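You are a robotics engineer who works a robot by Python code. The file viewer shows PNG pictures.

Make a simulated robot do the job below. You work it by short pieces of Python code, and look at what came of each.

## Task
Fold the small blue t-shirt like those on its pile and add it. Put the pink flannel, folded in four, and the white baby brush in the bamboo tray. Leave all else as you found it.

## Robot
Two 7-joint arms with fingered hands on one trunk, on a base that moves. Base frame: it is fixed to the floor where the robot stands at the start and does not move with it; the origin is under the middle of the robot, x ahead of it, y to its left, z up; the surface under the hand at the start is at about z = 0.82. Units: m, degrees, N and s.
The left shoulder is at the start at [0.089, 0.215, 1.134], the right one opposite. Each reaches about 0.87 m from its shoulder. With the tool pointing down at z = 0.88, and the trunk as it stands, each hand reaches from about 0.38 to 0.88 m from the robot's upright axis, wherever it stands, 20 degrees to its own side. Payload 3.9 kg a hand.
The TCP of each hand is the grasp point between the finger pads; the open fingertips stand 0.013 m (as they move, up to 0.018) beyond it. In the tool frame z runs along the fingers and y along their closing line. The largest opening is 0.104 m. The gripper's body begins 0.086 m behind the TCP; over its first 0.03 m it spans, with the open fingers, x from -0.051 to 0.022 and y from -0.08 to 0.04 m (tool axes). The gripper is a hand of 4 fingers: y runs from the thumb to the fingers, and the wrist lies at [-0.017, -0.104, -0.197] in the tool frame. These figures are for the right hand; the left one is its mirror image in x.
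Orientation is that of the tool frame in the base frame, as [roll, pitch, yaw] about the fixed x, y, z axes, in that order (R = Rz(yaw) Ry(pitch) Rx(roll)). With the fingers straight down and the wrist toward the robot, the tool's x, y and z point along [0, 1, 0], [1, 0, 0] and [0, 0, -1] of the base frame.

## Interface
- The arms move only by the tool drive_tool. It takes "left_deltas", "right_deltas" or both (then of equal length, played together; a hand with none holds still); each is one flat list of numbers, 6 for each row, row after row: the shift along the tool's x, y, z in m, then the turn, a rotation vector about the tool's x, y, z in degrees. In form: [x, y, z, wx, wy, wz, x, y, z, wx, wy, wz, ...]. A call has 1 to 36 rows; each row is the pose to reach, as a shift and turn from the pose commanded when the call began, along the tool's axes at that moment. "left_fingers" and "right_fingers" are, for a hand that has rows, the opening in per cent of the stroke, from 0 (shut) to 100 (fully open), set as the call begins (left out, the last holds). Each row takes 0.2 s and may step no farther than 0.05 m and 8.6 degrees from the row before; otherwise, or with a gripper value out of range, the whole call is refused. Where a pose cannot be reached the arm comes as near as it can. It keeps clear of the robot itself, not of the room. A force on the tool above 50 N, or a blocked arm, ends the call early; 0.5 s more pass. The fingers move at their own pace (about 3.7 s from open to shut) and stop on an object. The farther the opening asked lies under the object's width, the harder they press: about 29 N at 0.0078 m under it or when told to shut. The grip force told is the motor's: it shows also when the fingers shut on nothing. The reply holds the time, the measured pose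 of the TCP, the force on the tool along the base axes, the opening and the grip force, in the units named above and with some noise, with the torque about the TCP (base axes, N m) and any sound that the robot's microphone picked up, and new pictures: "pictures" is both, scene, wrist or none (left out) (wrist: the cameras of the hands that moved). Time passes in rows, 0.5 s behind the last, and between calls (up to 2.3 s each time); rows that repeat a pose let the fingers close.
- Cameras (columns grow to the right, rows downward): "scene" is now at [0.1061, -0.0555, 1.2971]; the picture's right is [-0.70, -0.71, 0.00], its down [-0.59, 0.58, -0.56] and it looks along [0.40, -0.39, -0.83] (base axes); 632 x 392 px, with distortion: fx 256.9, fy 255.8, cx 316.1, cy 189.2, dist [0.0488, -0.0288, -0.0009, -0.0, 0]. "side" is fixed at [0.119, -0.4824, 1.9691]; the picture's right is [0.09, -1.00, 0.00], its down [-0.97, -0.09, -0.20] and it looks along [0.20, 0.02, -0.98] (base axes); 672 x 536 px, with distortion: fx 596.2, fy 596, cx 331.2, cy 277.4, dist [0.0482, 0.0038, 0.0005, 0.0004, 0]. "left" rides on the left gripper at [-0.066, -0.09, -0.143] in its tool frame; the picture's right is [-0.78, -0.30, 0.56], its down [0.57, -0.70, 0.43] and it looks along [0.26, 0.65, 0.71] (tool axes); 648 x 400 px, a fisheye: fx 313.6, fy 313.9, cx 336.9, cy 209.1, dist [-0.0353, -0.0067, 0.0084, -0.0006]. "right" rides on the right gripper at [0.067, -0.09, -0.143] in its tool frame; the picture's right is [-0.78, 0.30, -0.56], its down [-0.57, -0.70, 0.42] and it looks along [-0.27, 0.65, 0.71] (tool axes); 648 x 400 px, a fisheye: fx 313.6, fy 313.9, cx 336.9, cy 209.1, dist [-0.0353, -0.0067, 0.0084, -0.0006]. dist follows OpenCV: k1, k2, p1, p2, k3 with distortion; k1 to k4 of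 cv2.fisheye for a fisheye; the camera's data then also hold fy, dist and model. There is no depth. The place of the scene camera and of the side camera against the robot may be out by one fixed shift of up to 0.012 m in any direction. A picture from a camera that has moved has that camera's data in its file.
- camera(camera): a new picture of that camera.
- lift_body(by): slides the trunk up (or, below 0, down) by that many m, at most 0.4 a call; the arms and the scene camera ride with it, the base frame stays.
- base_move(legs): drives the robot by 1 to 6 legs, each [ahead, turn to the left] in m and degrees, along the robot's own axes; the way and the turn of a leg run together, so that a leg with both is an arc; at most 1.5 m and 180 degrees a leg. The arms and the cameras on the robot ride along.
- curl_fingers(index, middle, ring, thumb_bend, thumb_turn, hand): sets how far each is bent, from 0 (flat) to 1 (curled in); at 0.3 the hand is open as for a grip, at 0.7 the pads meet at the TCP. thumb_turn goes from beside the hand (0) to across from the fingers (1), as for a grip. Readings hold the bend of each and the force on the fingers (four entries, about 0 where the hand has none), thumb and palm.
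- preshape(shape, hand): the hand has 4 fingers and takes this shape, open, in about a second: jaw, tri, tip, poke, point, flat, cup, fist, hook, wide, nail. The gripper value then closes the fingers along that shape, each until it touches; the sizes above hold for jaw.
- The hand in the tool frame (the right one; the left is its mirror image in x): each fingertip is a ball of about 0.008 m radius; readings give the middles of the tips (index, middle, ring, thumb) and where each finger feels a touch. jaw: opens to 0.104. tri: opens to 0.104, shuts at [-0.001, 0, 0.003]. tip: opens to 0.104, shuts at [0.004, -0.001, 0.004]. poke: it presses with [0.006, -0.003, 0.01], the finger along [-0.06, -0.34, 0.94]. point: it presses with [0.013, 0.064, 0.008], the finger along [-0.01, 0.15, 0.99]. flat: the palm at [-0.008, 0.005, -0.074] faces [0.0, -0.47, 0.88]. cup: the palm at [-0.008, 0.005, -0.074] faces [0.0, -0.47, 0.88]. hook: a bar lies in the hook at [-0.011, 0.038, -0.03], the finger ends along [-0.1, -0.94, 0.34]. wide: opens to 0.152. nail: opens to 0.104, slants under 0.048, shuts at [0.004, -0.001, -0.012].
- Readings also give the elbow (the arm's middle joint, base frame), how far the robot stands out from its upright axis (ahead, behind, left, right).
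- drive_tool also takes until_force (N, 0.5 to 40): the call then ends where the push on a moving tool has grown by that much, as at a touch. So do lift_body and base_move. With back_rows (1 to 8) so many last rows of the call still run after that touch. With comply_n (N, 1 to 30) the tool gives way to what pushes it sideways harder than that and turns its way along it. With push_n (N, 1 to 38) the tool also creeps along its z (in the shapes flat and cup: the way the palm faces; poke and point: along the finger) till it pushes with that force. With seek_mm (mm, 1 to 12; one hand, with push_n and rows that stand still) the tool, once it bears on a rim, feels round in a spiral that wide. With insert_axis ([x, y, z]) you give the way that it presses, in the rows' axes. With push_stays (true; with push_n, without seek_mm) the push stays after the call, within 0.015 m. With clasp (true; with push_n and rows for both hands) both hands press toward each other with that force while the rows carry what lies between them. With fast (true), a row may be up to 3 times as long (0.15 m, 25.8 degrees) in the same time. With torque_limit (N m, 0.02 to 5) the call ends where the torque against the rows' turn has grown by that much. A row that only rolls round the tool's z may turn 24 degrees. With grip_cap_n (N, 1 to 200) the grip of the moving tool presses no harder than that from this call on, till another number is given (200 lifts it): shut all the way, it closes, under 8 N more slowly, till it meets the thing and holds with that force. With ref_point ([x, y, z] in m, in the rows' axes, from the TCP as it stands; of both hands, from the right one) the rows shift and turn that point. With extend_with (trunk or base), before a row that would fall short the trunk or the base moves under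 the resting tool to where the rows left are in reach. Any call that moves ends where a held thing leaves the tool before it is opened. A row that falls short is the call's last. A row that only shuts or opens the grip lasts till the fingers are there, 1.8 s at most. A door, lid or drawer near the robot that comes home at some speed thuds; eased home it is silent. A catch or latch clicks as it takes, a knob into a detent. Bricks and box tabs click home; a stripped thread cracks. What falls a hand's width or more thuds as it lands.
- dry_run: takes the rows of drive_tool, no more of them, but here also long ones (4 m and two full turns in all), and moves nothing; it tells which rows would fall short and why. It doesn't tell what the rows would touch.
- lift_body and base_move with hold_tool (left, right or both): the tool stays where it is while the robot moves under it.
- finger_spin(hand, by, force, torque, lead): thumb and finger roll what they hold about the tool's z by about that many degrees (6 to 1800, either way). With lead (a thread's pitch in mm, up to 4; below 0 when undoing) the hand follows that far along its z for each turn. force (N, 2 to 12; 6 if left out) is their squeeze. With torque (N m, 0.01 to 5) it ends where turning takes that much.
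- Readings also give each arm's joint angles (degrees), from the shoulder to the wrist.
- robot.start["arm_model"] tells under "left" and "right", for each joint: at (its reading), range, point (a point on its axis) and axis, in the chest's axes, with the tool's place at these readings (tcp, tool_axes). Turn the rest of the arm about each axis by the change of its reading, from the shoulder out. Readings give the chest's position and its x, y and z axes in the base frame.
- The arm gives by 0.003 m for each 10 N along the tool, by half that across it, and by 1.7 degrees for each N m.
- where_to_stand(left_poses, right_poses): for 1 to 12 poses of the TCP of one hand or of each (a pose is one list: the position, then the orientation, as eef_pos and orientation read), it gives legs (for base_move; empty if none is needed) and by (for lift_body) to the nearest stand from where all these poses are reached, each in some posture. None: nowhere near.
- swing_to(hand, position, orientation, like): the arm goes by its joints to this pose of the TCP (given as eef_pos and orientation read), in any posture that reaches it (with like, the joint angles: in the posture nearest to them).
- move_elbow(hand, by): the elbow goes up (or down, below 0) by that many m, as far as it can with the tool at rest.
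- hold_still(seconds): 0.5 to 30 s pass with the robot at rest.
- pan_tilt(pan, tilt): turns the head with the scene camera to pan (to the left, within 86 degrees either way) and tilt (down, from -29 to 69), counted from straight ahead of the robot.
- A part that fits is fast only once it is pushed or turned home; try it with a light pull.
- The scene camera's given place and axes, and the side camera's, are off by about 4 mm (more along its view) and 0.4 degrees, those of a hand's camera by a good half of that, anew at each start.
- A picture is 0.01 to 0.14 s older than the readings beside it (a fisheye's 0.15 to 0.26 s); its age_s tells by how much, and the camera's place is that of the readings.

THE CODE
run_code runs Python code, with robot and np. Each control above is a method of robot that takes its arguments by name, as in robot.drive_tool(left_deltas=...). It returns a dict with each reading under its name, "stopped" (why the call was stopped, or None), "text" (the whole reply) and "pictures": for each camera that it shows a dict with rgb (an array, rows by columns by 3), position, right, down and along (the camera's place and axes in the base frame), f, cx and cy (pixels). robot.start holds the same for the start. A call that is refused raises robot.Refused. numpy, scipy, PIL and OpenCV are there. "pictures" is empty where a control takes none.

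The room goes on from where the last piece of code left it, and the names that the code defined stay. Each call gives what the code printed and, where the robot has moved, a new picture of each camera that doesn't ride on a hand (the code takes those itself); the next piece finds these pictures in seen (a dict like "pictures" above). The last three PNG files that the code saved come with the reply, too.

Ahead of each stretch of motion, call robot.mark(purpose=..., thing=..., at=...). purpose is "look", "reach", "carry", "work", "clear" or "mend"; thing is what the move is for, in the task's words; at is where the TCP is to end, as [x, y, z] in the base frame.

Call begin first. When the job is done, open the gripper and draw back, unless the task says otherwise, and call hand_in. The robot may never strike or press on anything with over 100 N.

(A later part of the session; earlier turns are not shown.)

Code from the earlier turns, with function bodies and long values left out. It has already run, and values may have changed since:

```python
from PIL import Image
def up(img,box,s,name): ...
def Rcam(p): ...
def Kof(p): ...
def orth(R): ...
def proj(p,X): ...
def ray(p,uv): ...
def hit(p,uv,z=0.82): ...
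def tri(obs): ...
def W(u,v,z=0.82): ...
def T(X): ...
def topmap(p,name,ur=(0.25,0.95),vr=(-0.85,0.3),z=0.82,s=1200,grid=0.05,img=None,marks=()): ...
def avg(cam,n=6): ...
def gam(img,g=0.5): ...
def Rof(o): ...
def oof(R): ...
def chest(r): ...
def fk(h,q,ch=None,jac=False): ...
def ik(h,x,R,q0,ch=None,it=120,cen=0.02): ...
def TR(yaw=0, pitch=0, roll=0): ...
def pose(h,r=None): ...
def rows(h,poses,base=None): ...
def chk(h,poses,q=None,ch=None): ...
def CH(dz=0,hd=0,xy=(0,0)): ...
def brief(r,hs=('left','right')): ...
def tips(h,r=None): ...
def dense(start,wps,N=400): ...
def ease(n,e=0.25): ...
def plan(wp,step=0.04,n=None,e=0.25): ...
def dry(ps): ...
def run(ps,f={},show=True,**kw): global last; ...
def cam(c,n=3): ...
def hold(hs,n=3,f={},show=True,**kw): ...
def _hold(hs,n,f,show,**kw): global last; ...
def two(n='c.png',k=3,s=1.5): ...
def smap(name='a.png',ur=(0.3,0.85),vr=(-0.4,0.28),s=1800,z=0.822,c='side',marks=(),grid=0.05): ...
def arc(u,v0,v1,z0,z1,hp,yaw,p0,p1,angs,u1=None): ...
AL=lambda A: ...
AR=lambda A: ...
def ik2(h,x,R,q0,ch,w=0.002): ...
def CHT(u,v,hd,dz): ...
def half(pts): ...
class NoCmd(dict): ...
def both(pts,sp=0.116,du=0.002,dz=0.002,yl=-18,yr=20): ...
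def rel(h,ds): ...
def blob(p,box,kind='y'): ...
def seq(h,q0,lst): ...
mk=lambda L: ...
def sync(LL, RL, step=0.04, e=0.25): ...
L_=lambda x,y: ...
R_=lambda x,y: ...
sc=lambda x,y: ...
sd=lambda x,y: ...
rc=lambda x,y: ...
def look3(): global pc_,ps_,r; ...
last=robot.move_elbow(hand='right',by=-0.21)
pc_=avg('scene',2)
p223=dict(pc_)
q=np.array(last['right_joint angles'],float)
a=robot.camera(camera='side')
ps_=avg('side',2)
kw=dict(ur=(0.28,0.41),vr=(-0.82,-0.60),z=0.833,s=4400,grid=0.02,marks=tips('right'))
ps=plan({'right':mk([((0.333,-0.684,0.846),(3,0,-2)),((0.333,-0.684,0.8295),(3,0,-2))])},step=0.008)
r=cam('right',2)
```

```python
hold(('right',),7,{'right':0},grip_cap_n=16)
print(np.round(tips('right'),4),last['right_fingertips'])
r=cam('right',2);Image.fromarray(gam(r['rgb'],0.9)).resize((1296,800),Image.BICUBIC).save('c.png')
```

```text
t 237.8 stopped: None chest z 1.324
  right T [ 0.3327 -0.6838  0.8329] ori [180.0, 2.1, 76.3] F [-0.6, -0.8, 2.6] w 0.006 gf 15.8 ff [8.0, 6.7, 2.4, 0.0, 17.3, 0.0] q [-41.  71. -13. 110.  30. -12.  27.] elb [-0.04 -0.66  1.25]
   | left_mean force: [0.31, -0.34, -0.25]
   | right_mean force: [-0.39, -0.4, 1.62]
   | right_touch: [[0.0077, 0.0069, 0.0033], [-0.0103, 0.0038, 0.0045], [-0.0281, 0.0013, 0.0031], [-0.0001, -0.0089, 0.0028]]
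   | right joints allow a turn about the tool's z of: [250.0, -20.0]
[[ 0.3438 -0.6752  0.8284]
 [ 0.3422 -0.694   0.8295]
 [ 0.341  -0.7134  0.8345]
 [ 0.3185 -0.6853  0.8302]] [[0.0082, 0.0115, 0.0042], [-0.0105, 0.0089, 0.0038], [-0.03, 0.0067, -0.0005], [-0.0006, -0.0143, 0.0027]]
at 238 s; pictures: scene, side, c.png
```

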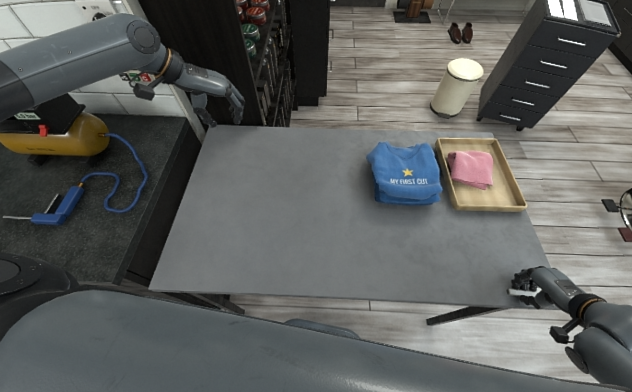

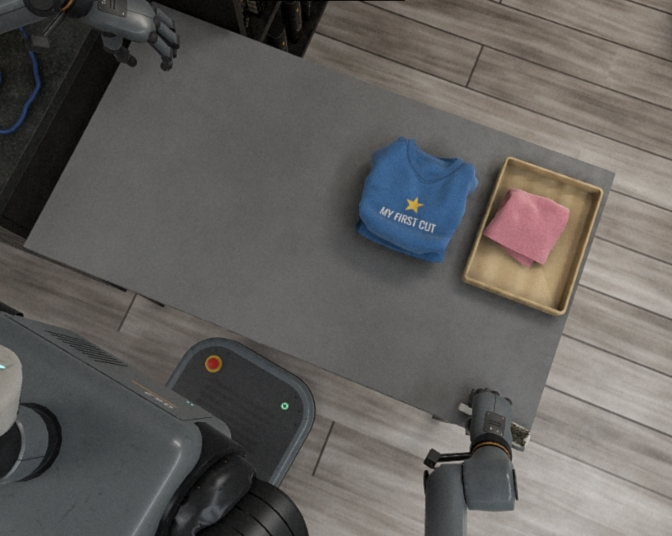

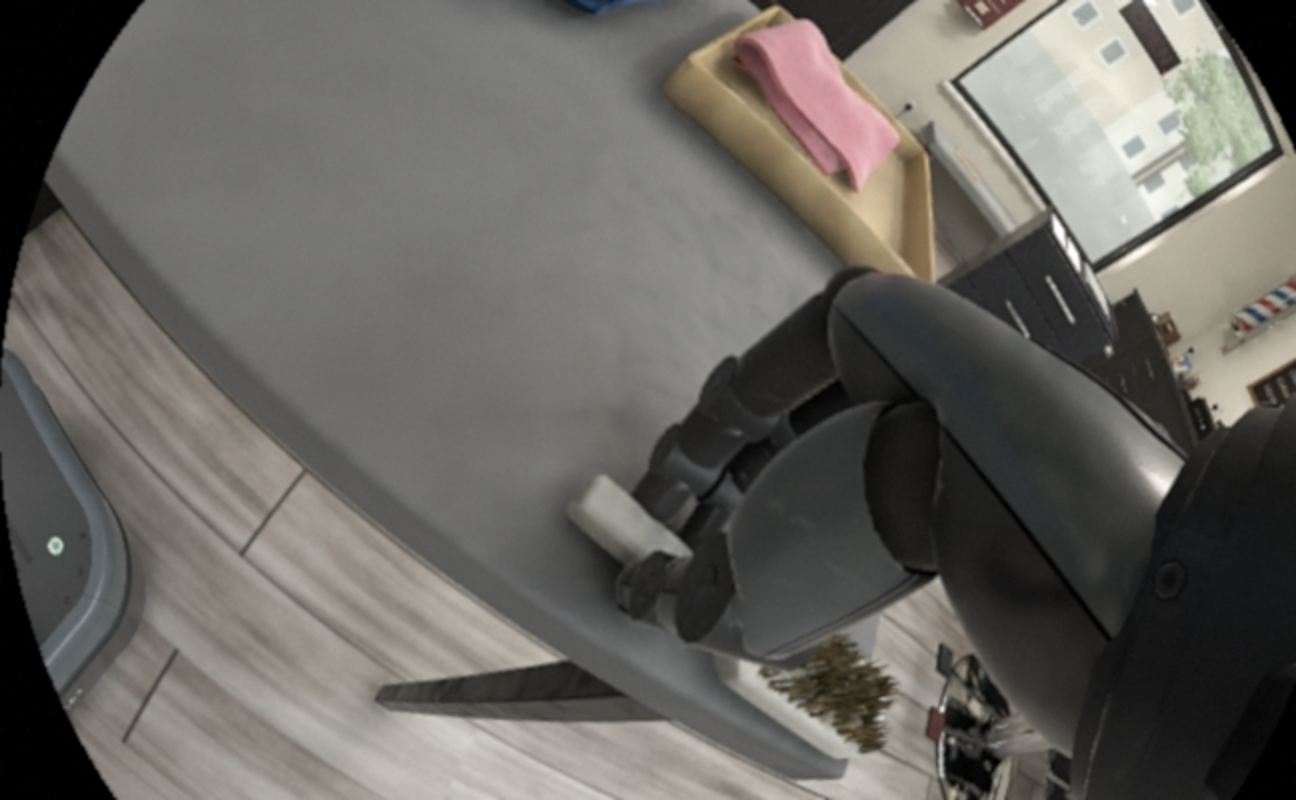

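```python
robot.mark(purpose="carry",thing="white baby brush into the bamboo tray",at=list(map(float,W(0.608,-0.637,0.885))))
RL=[((0.336,-0.682,0.848),(3,0,-2)),((0.37,-0.668,0.878),(3,0,-2)),((0.47,-0.648,0.90),(4,0,-2)),((0.57,-0.638,0.90),(5,0,-2)),((0.606,-0.637,0.882),(5,0,-2))]
ps=plan({'right':mk(RL)},step=0.025,e=0.35);print(len(ps['right']))
if dry({'right':ps['right']+mk([((0.61,-0.637,0.84),(5,0,-2))])}): run(ps)
print(np.round(tips('right'),4),last['right_fingertips'])
r=cam('right',4);Image.fromarray(gam(r['rgb'],0.9)).resize((1296,800),Image.BICUBIC).save('c.png')
pc_=avg('scene',5);up(gam(pc_['rgb'],0.9),(420,125,570,235),8,'b.png')
ps_=avg('side',4)
kw=dict(ur=(0.53,0.72),vr=(-0.80,-0.55),s=3800,grid=0.02)
Image.fromarray(np.vstack([topmap(r,None,z=0.83,marks=tips('right'),**kw),topmap(r,None,z=0.883,marks=tips('right'),**kw)])).save('a.png')
```

```text
17
dry: every row is in reach
t 241.7 stopped: None chest z 1.324
  right T [ 0.6059 -0.6376  0.8819] ori [-179.9, 1.9, 78.3] F [-0.1, -0.1, -0.2] w 0.0055 gf 16.3 ff [7.8, 7.5, 1.9, 0.0, 15.5, 0.0] q [ 17.  59. -37.  89.  48. -38.  16.] elb [ 0.17 -0.66  1.18]
   | right_touch: [[0.0085, 0.006, 0.0038], [-0.0108, 0.0044, 0.0046], [-0.0291, 0.003, 0.0076], [-0.0007, -0.0074, 0.0034]]
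   | right joints allow a turn about the tool's z of: [150.0, -80.0]
[[ 0.6163 -0.6291  0.8778]
 [ 0.6164 -0.6482  0.8775]
 [ 0.6131 -0.6669  0.8827]
 [ 0.5917 -0.6395  0.8792]] [[0.0077, 0.0111, 0.0038], [-0.0113, 0.0096, 0.0048], [-0.0298, 0.0046, 0.0002], [-0.0006, -0.0143, 0.0027]]
at 242 s; pictures: scene, side, c.png, b.png, a.png
```

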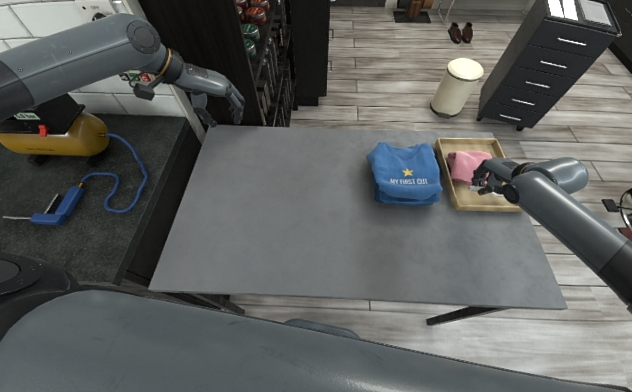

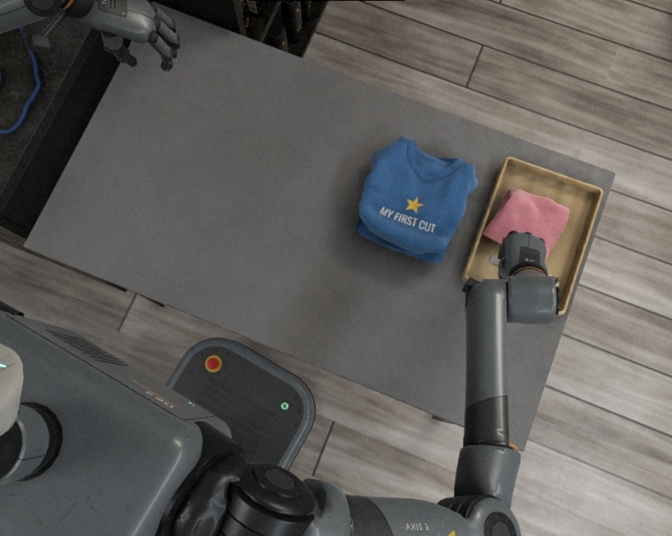

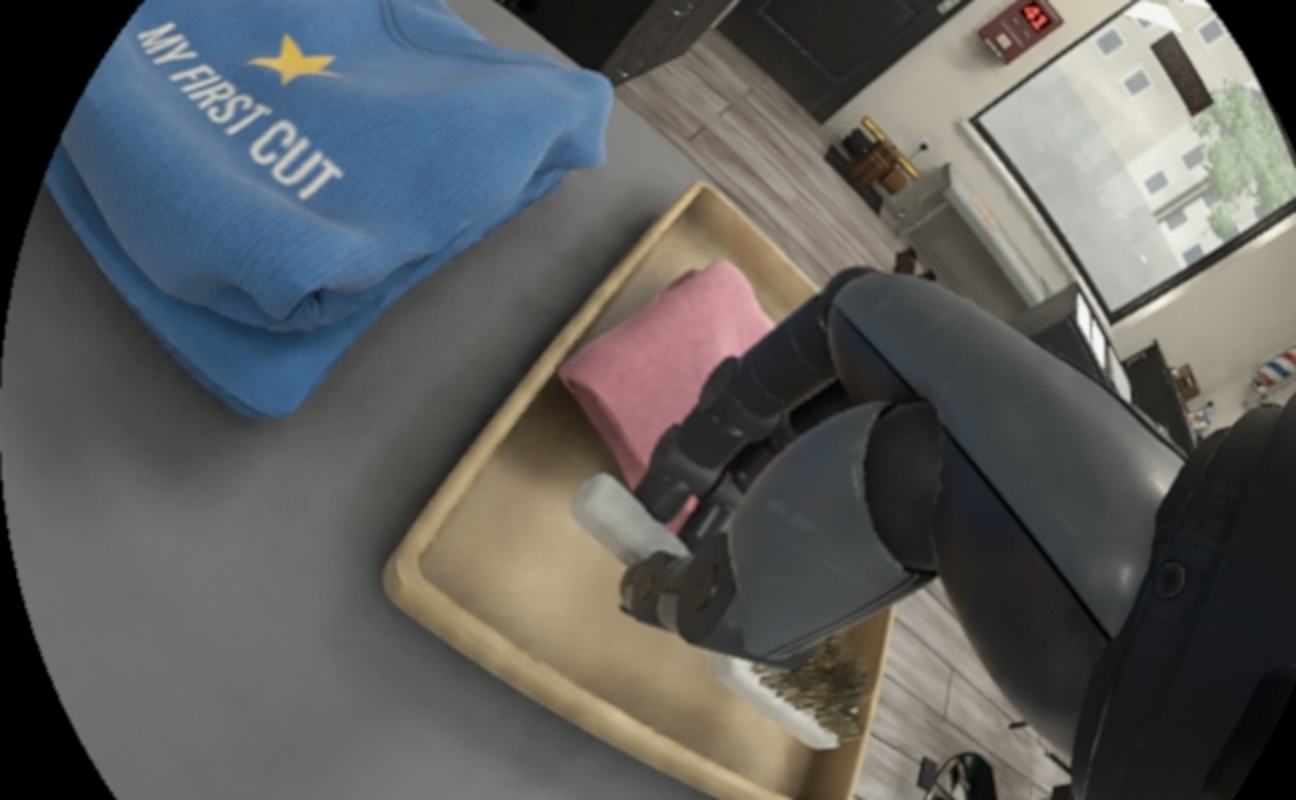

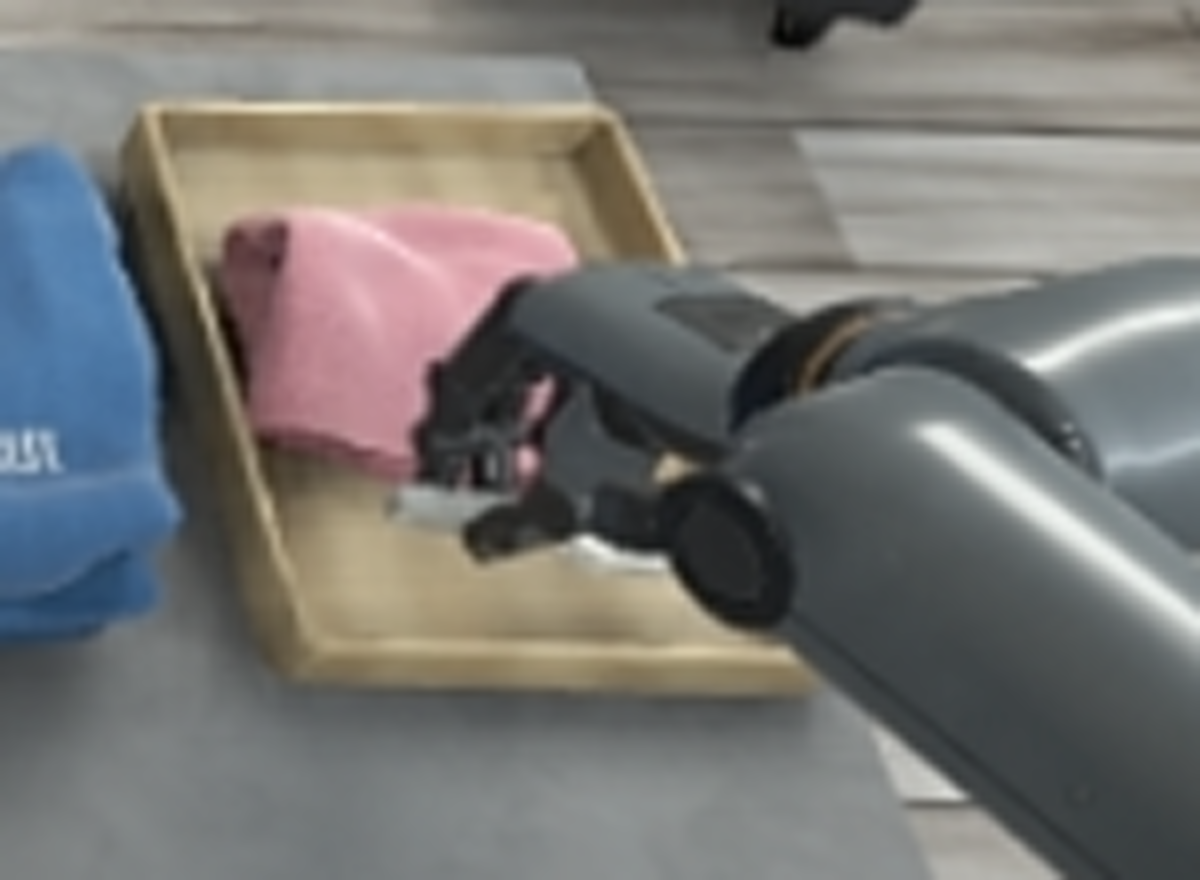

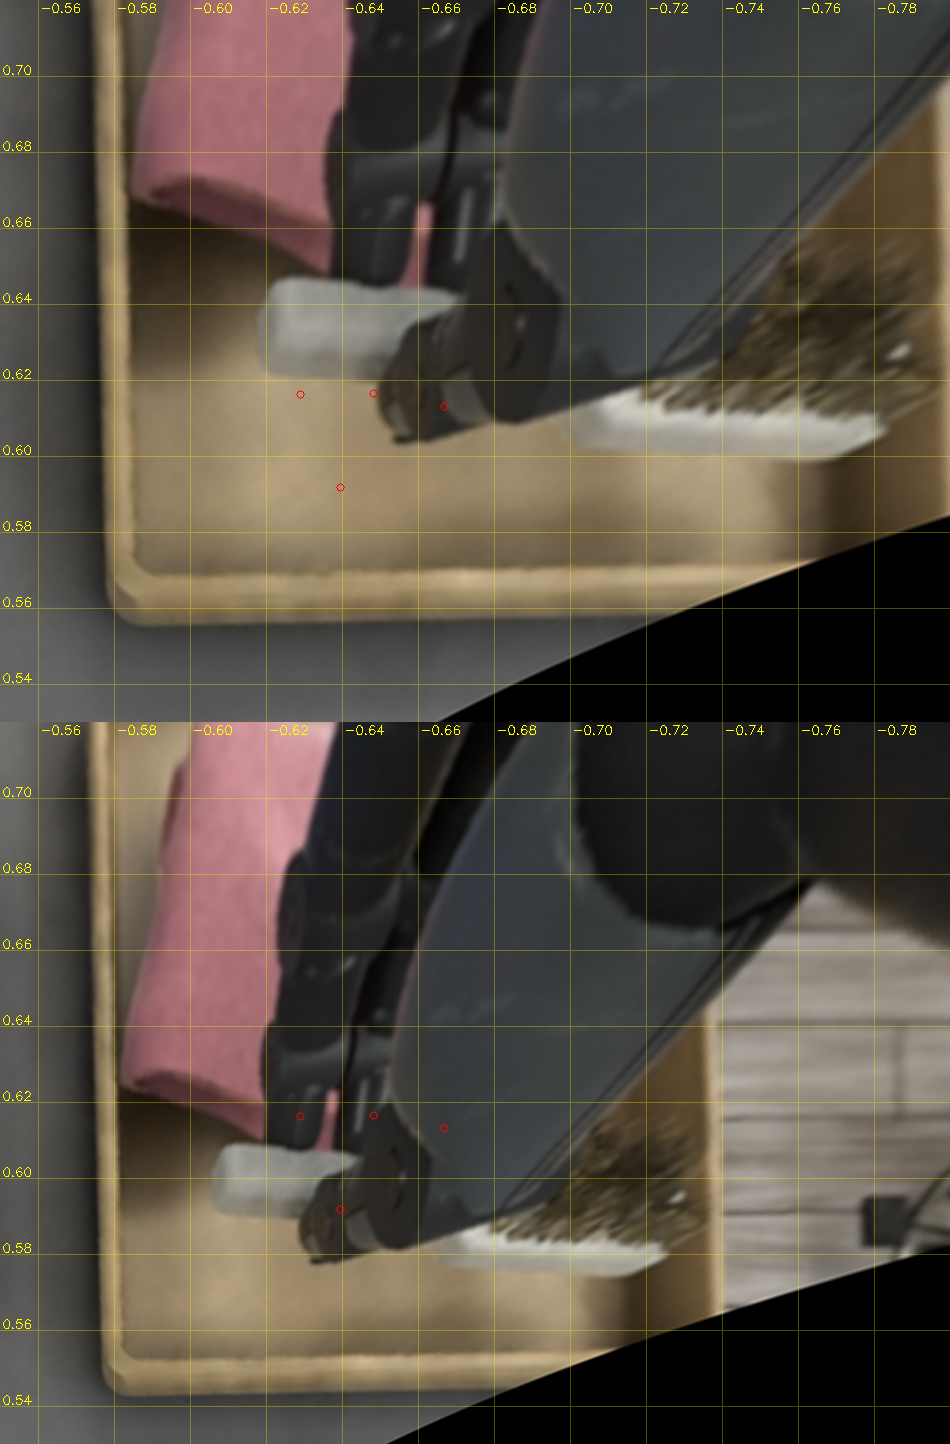

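```python
ps=plan({'right':mk([((0.61,-0.638,0.86),(5,0,-2)),((0.61,-0.638,0.835),(5,0,-2))])},step=0.008)
run(ps,until_force=2)
print(np.round(tips('right'),4))
r=cam('right',3);Image.fromarray(gam(r['rgb'],0.9)).resize((1296,800),Image.BICUBIC).save('c.png')
topmap(r,'a.png',z=0.835,marks=tips('right'),**kw)
```

```text
t 244.1 stopped: stopped in row 7 (right hand): the force on the tool changed by as much as was asked; the commanded pose now lies on the row's line, as far along as the tool got chest z 1.324
  right T [ 0.611  -0.6377  0.8477] ori [-180.0, 2.7, 78.4] F [-0.1, -0.5, 1.0] w 0.0055 gf 16.1 ff [7.6, 7.1, 6.0, 0.0, 15.7, 0.1] q [ 18.  55. -39.  82.  46. -34.  15.] elb [ 0.18 -0.64  1.16]
   | right_touch: [[0.0082, 0.0062, 0.0038], [-0.0107, 0.0042, 0.0038], [-0.029, 0.0019, 0.0058], [0.0004, -0.0091, 0.0035]]
   | right joints allow a turn about the tool's z of: [140.0, -70.0]
   | stopped in row 7 (right hand): the force on the tool changed by as much as was asked; the commanded pose now lies on the row's line, as far along as the tool got
[[ 0.6214 -0.6292  0.8435]
 [ 0.6208 -0.6486  0.8435]
 [ 0.6173 -0.6667  0.8492]
 [ 0.5957 -0.6388  0.8444]]
at 244 s; pictures: scene, side, c.png, a.png
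```

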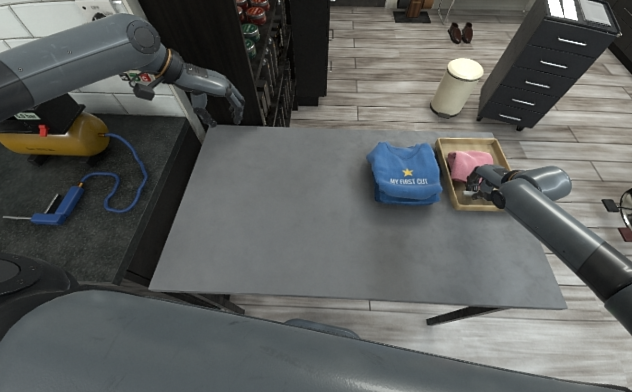

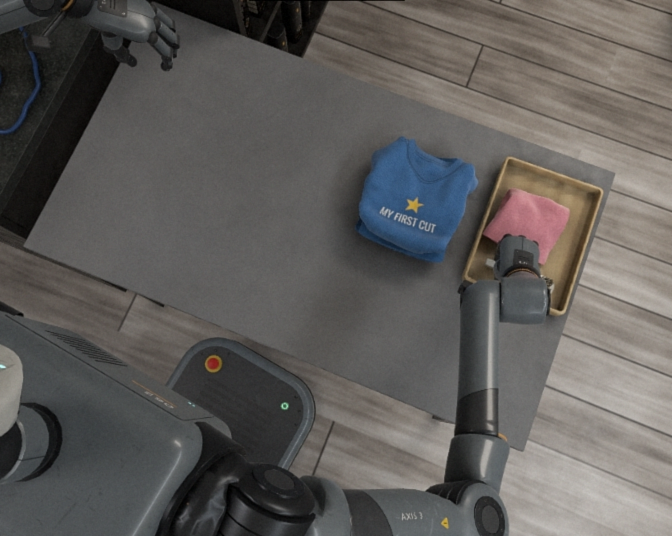

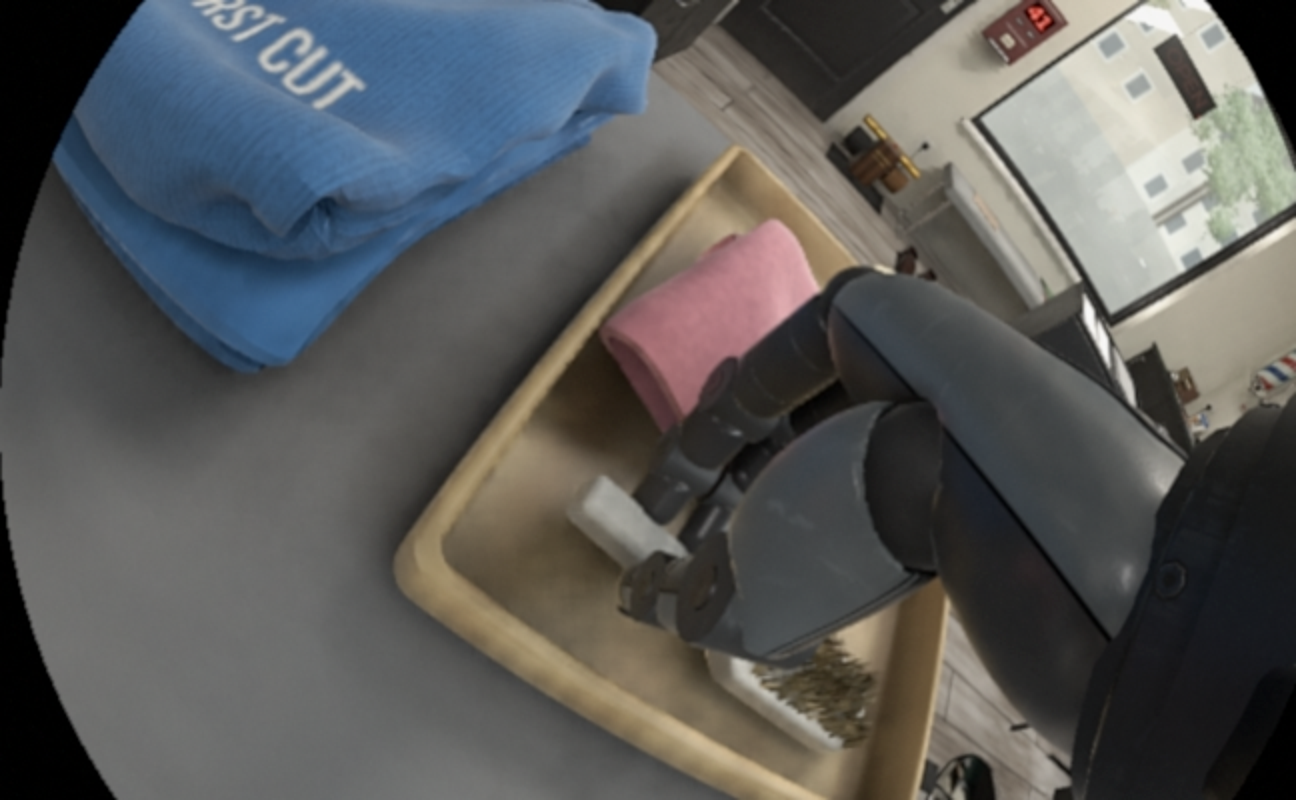

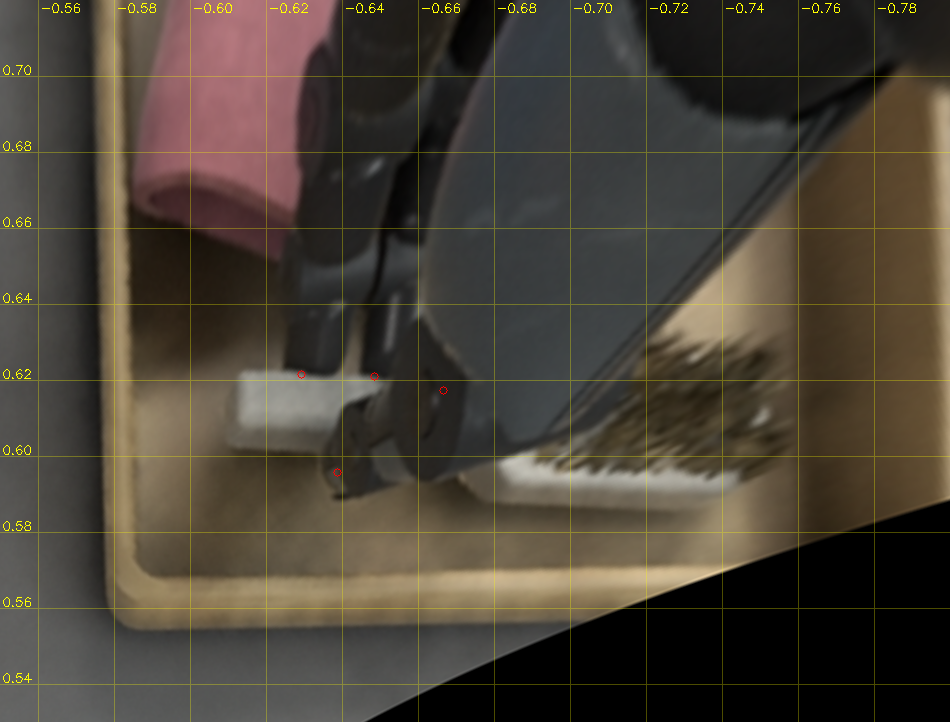

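```python
robot.mark(purpose="clear",thing="white baby brush",at=list(map(float,W(0.50,-0.61,0.975))))
run({'right':rel('right',[(0,0,-0.0015),(0,0,-0.003),(0,0,-0.004),(0,0,-0.004),(0,0,-0.004)])},{'right':26},grip_cap_n=200)
r=cam('right',2);Image.fromarray(gam(r['rgb'],0.9)).resize((1296,800),Image.BICUBIC).save('c.png')
```

```text
t 245.5 stopped: None chest z 1.324
  right T [ 0.6104 -0.6387  0.8436] ori [179.9, 2.2, 78.4] F [-0.3, -0.3, 0.3] w 0.0269 gf 0.1 ff [0.0, 0.0, 0.0, 0.0, 0.0, 0.0] q [ 18.  55. -39.  82.  47. -34.  14.] elb [ 0.18 -0.64  1.16]
   | left_mean force: [0.25, -0.25, -0.15]
   | right_mean force: [-0.26, -0.46, 0.28]
   | right joints allow a turn about the tool's z of: [130.0, -60.0]
at 245 s; pictures: scene, side, c.png
```

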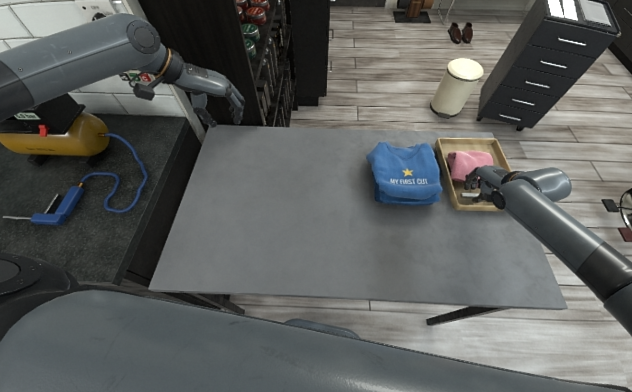

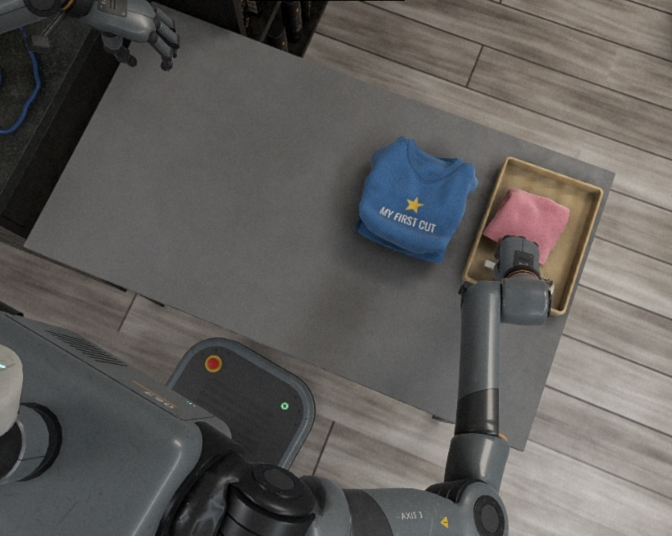

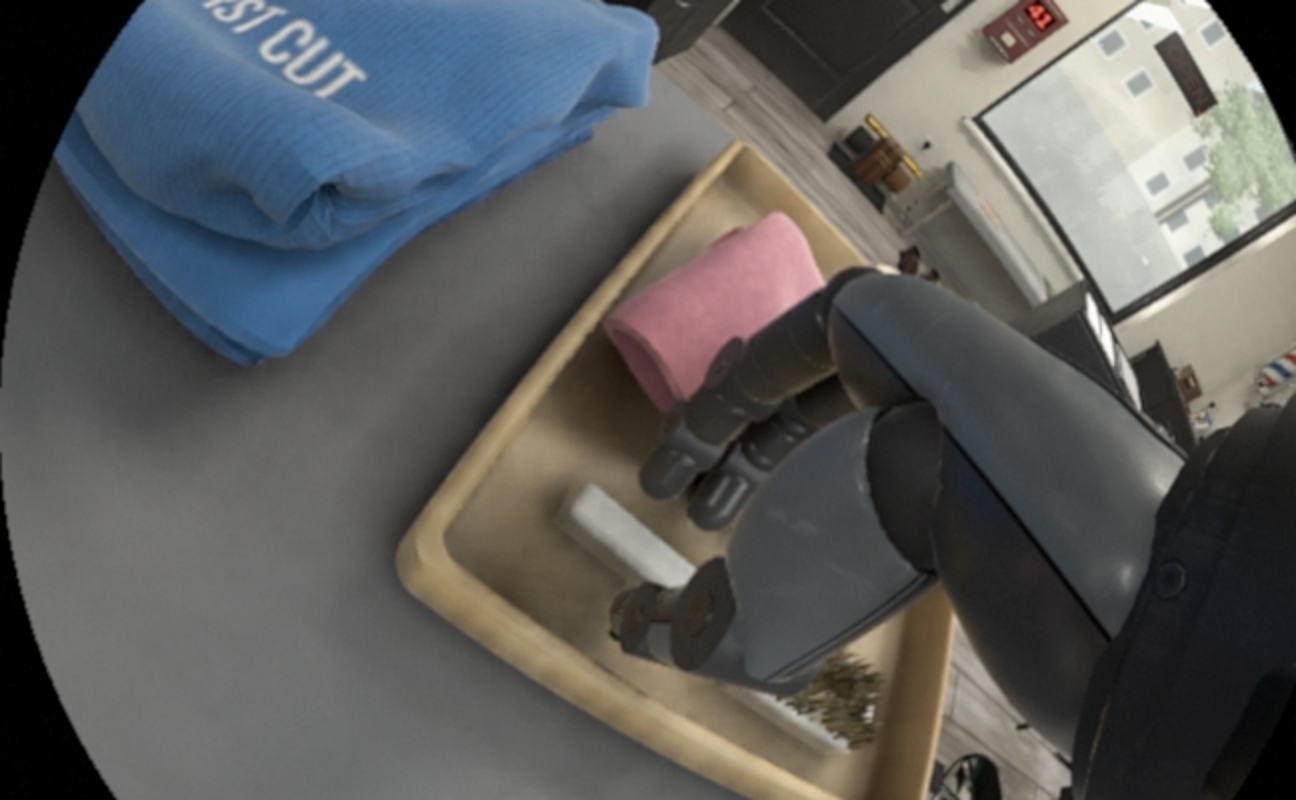

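```python
ps=plan({'right':mk([((0.61,-0.638,0.885),(5,0,-2)),((0.595,-0.636,0.915),(5,0,-2))])},step=0.025,e=0.2)
run(ps,show=False)
ps=plan({'right':mk([((0.53,-0.63,0.96),(5,0,-2)),((0.47,-0.62,0.975),(5,-2,-2))])},step=0.025,e=0.3)
if dry(ps): run(ps,{'right':80})
r=cam('right',5);Image.fromarray(gam(r['rgb'],0.9)).resize((1296,800),Image.BICUBIC).save('c.png')
pc_=avg('scene',8);up(gam(pc_['rgb'],0.9),(355,120,545,225),7,'b.png')
ps_=avg('side',8);topmap(ps_,'a.png',ur=(0.53,0.86),vr=(-0.80,-0.29),z=0.85,s=2400,img=gam(ps_['rgb'],0.8))
```

```text
dry: every row is in reach
t 248.9 stopped: None chest z 1.3228
  right T [ 0.4705 -0.6195  0.9751] ori [-178.0, 2.0, 78.1] F [-0.1, -0.6, 0.0] w 0.0835 gf 0.1 ff [0.0, 0.1, 0.0, 0.0, 0.0, 0.0] q [-19.  87. -13. 125.  47. -36.  35.] elb [ 0.05 -0.7   1.3 ]
   | right joints allow a turn about the tool's z of: [130.0, -200.0]
at 249 s; pictures: scene, side, c.png, b.png, a.png
```

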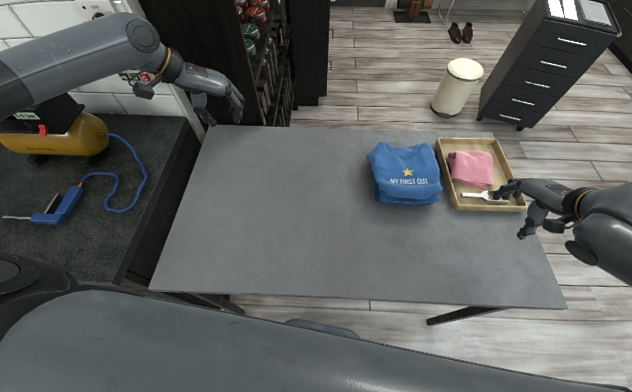

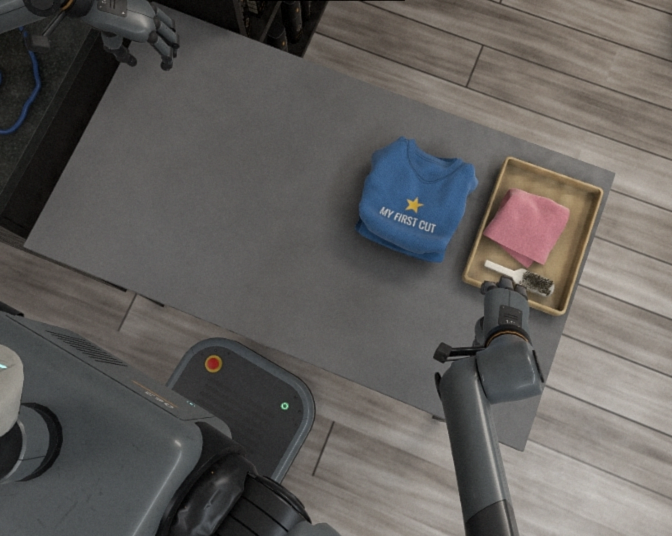

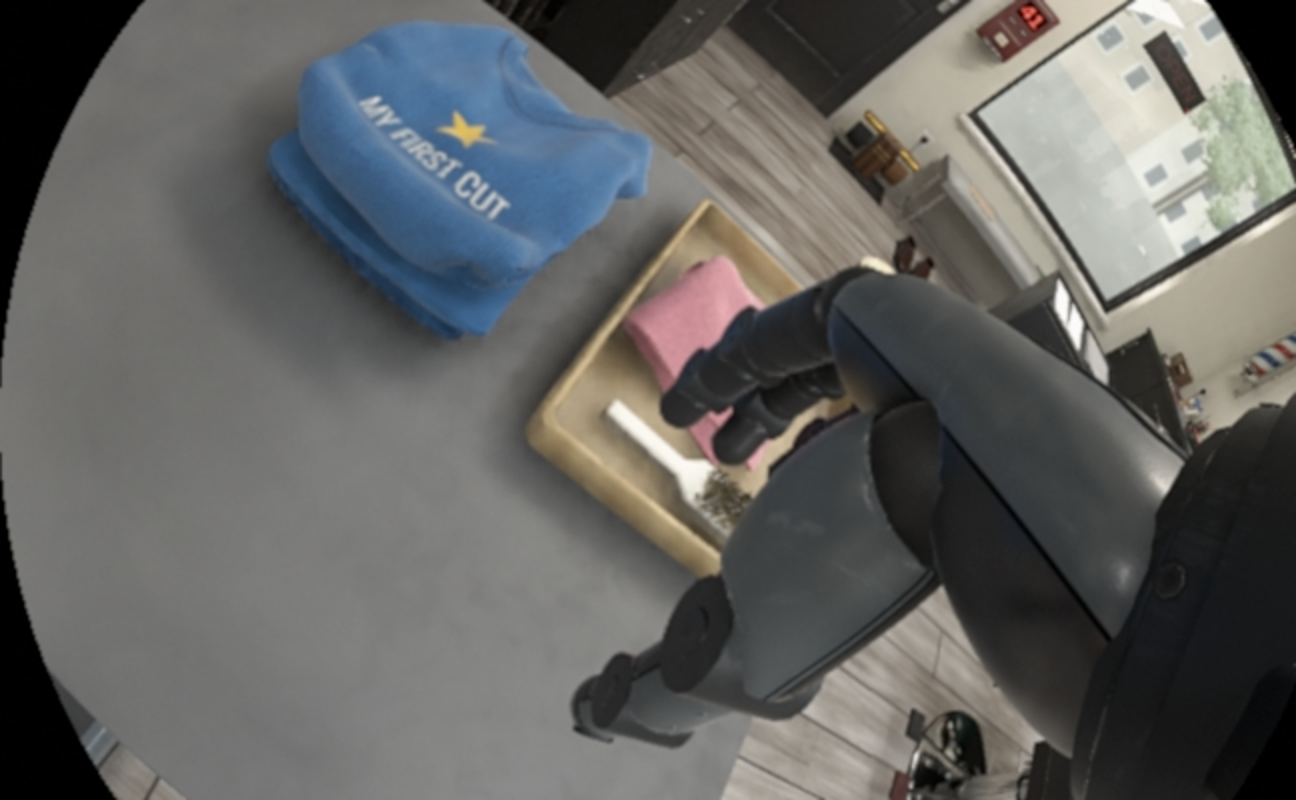

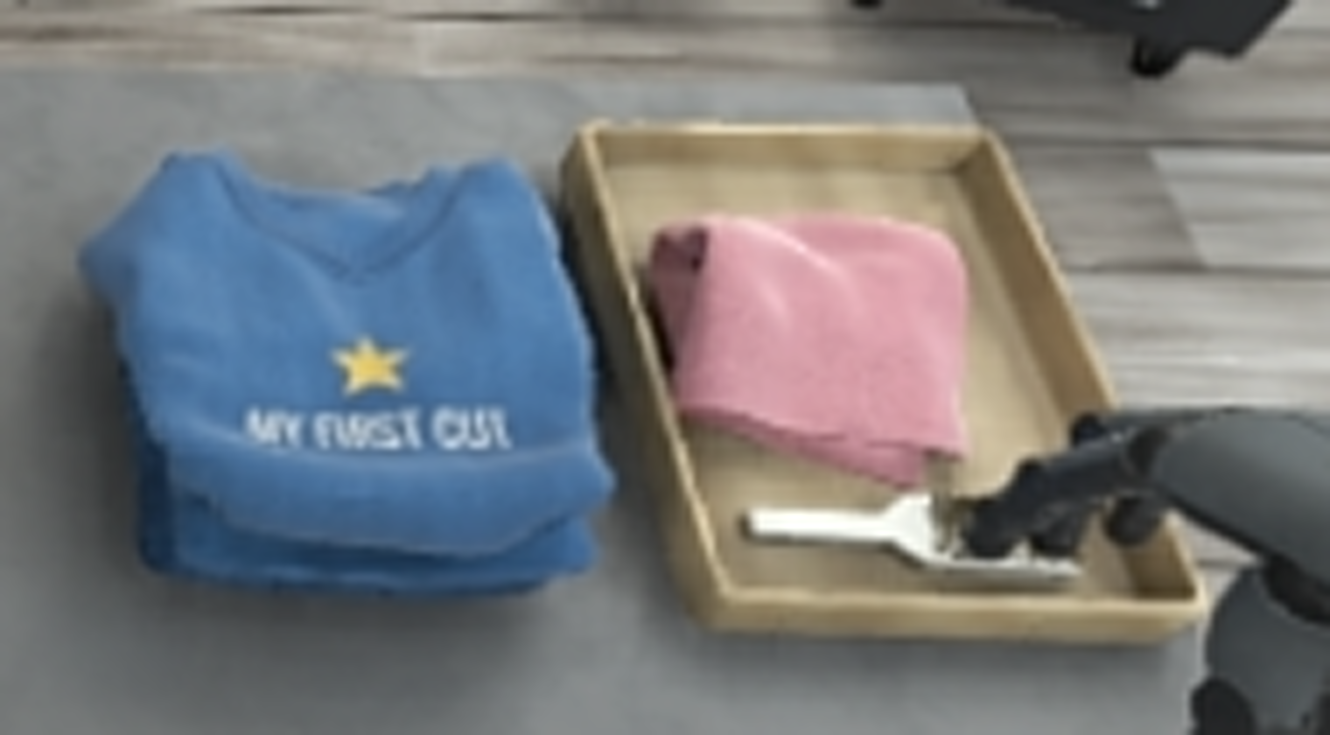

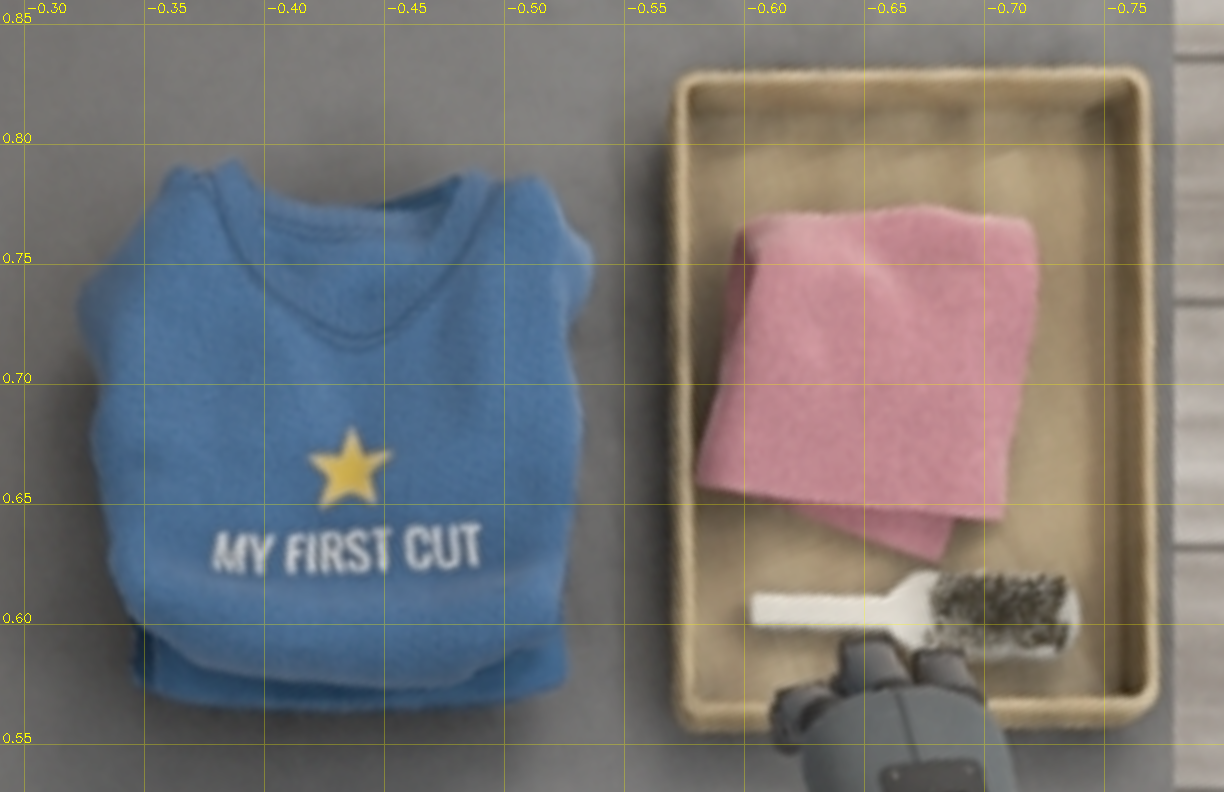

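```python
r=avg('right',10);pc_=avg('scene',16);ps_=avg('side',16)
up(gam(r['rgb'],0.7),(300,115,410,245),8,'c.png')
up(gam(pc_['rgb'],0.75),(440,143,502,195),18,'b.png')
up(gam(ps_['rgb'],0.7),(475,180,580,275),10,'a.png')
print(T(r['position']),T(pc_['position']),T(ps_['position']))
```

```text
[ 0.3786 -0.5551  1.1192] [ 0.1894 -0.1853  1.5099] [ 0.2526 -0.4279  1.9691]
at 249 s; pictures: c.png, b.png, a.png
```

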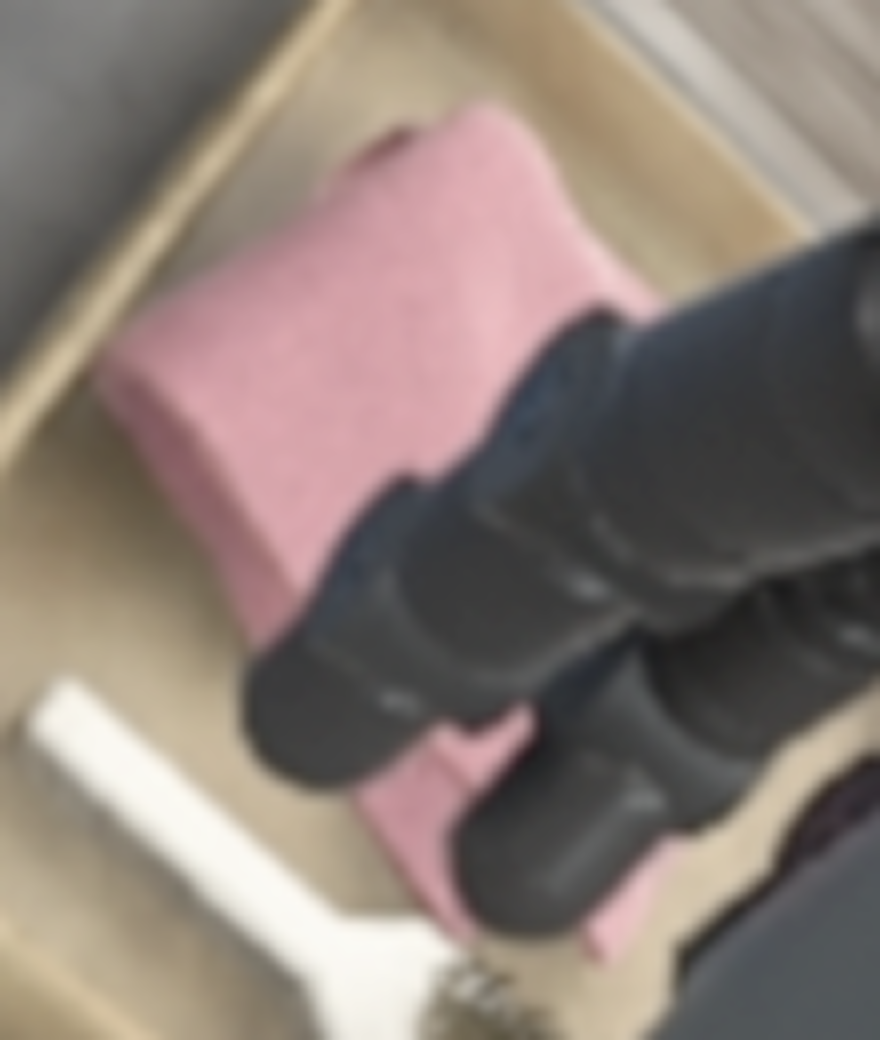

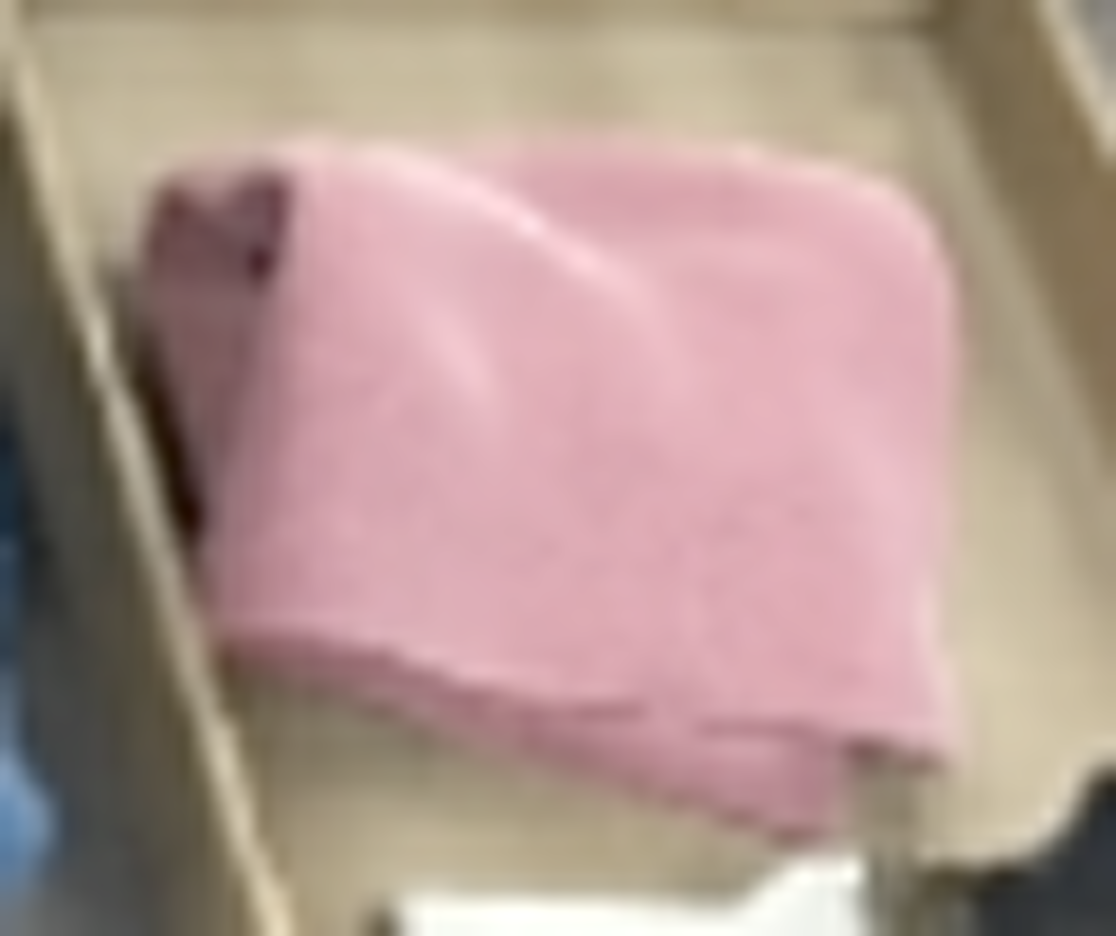

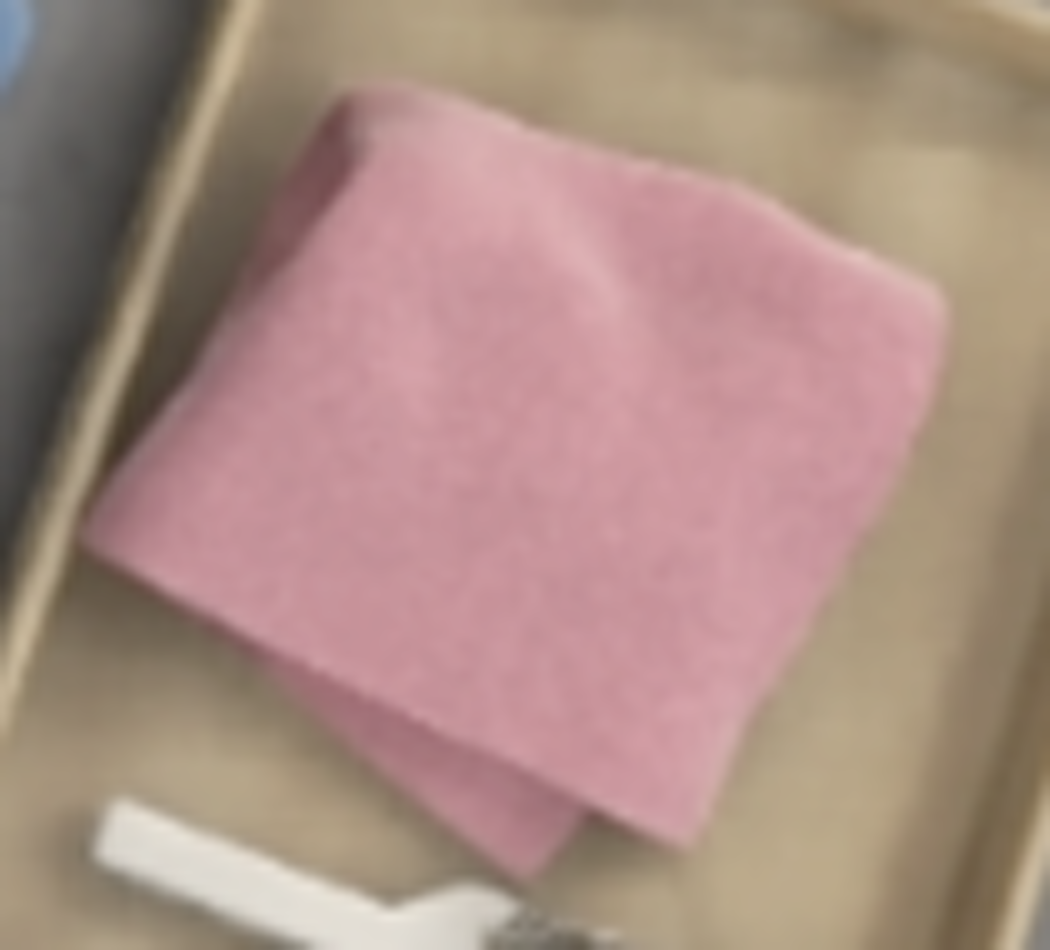

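```python
sc=lambda x,y:(440+x/18-0.5,143+y/18-0.5); sd=lambda x,y:(475+x/10-0.5,180+y/10-0.5); rc=lambda x,y:(300+x/8-0.5,115+y/8-0.5)
for nm,obs in [('handle end (ref, z=.841)',[(pc_,sc(405,900)),(ps_,sd(118,800)),(r,rc(68,680))]),
 ('near-left',[(pc_,sc(205,630)),(ps_,sd(82,532)),(r,rc(100,365))]),
 ('near-right top',[(pc_,sc(955,765)),(ps_,sd(692,852)),(r,rc(605,968))]),
 ('near-right 2nd',[(pc_,sc(825,845)),(ps_,sd(530,880))]),
 ('far-left top',[(pc_,sc(300,160)),(ps_,sd(375,115)),(r,rc(470,110))]),
 ('far-left low',[(pc_,sc(160,195)),(ps_,sd(335,105)),(r,rc(400,130))]),
 ('far-right',[(pc_,sc(925,205)),(ps_,sd(945,295))])]:
    X,e=tri(obs);print(nm,T(X).round(3),e)
```

```text
handle end (ref, z=.841) [ 0.615 -0.609  0.835] [0.0024, 0.0038, 0.0029]
near-left [ 0.662 -0.584  0.843] [0.0036, 0.0032, 0.0035]
near-right top [ 0.65  -0.716  0.828] [0.0017, 0.0021, 0.0025]
near-right 2nd [ 0.631 -0.685  0.834] [0.0007, 0.0007]
far-left top [ 0.751 -0.607  0.867] [0.0059, 0.0057, 0.0041]
far-left low [ 0.765 -0.601  0.84 ] [0.0025, 0.003, 0.0021]
far-right [ 0.755 -0.719  0.864] [0.0073, 0.0073]
at 249 s; pictures: none, as the robot has not moved
```

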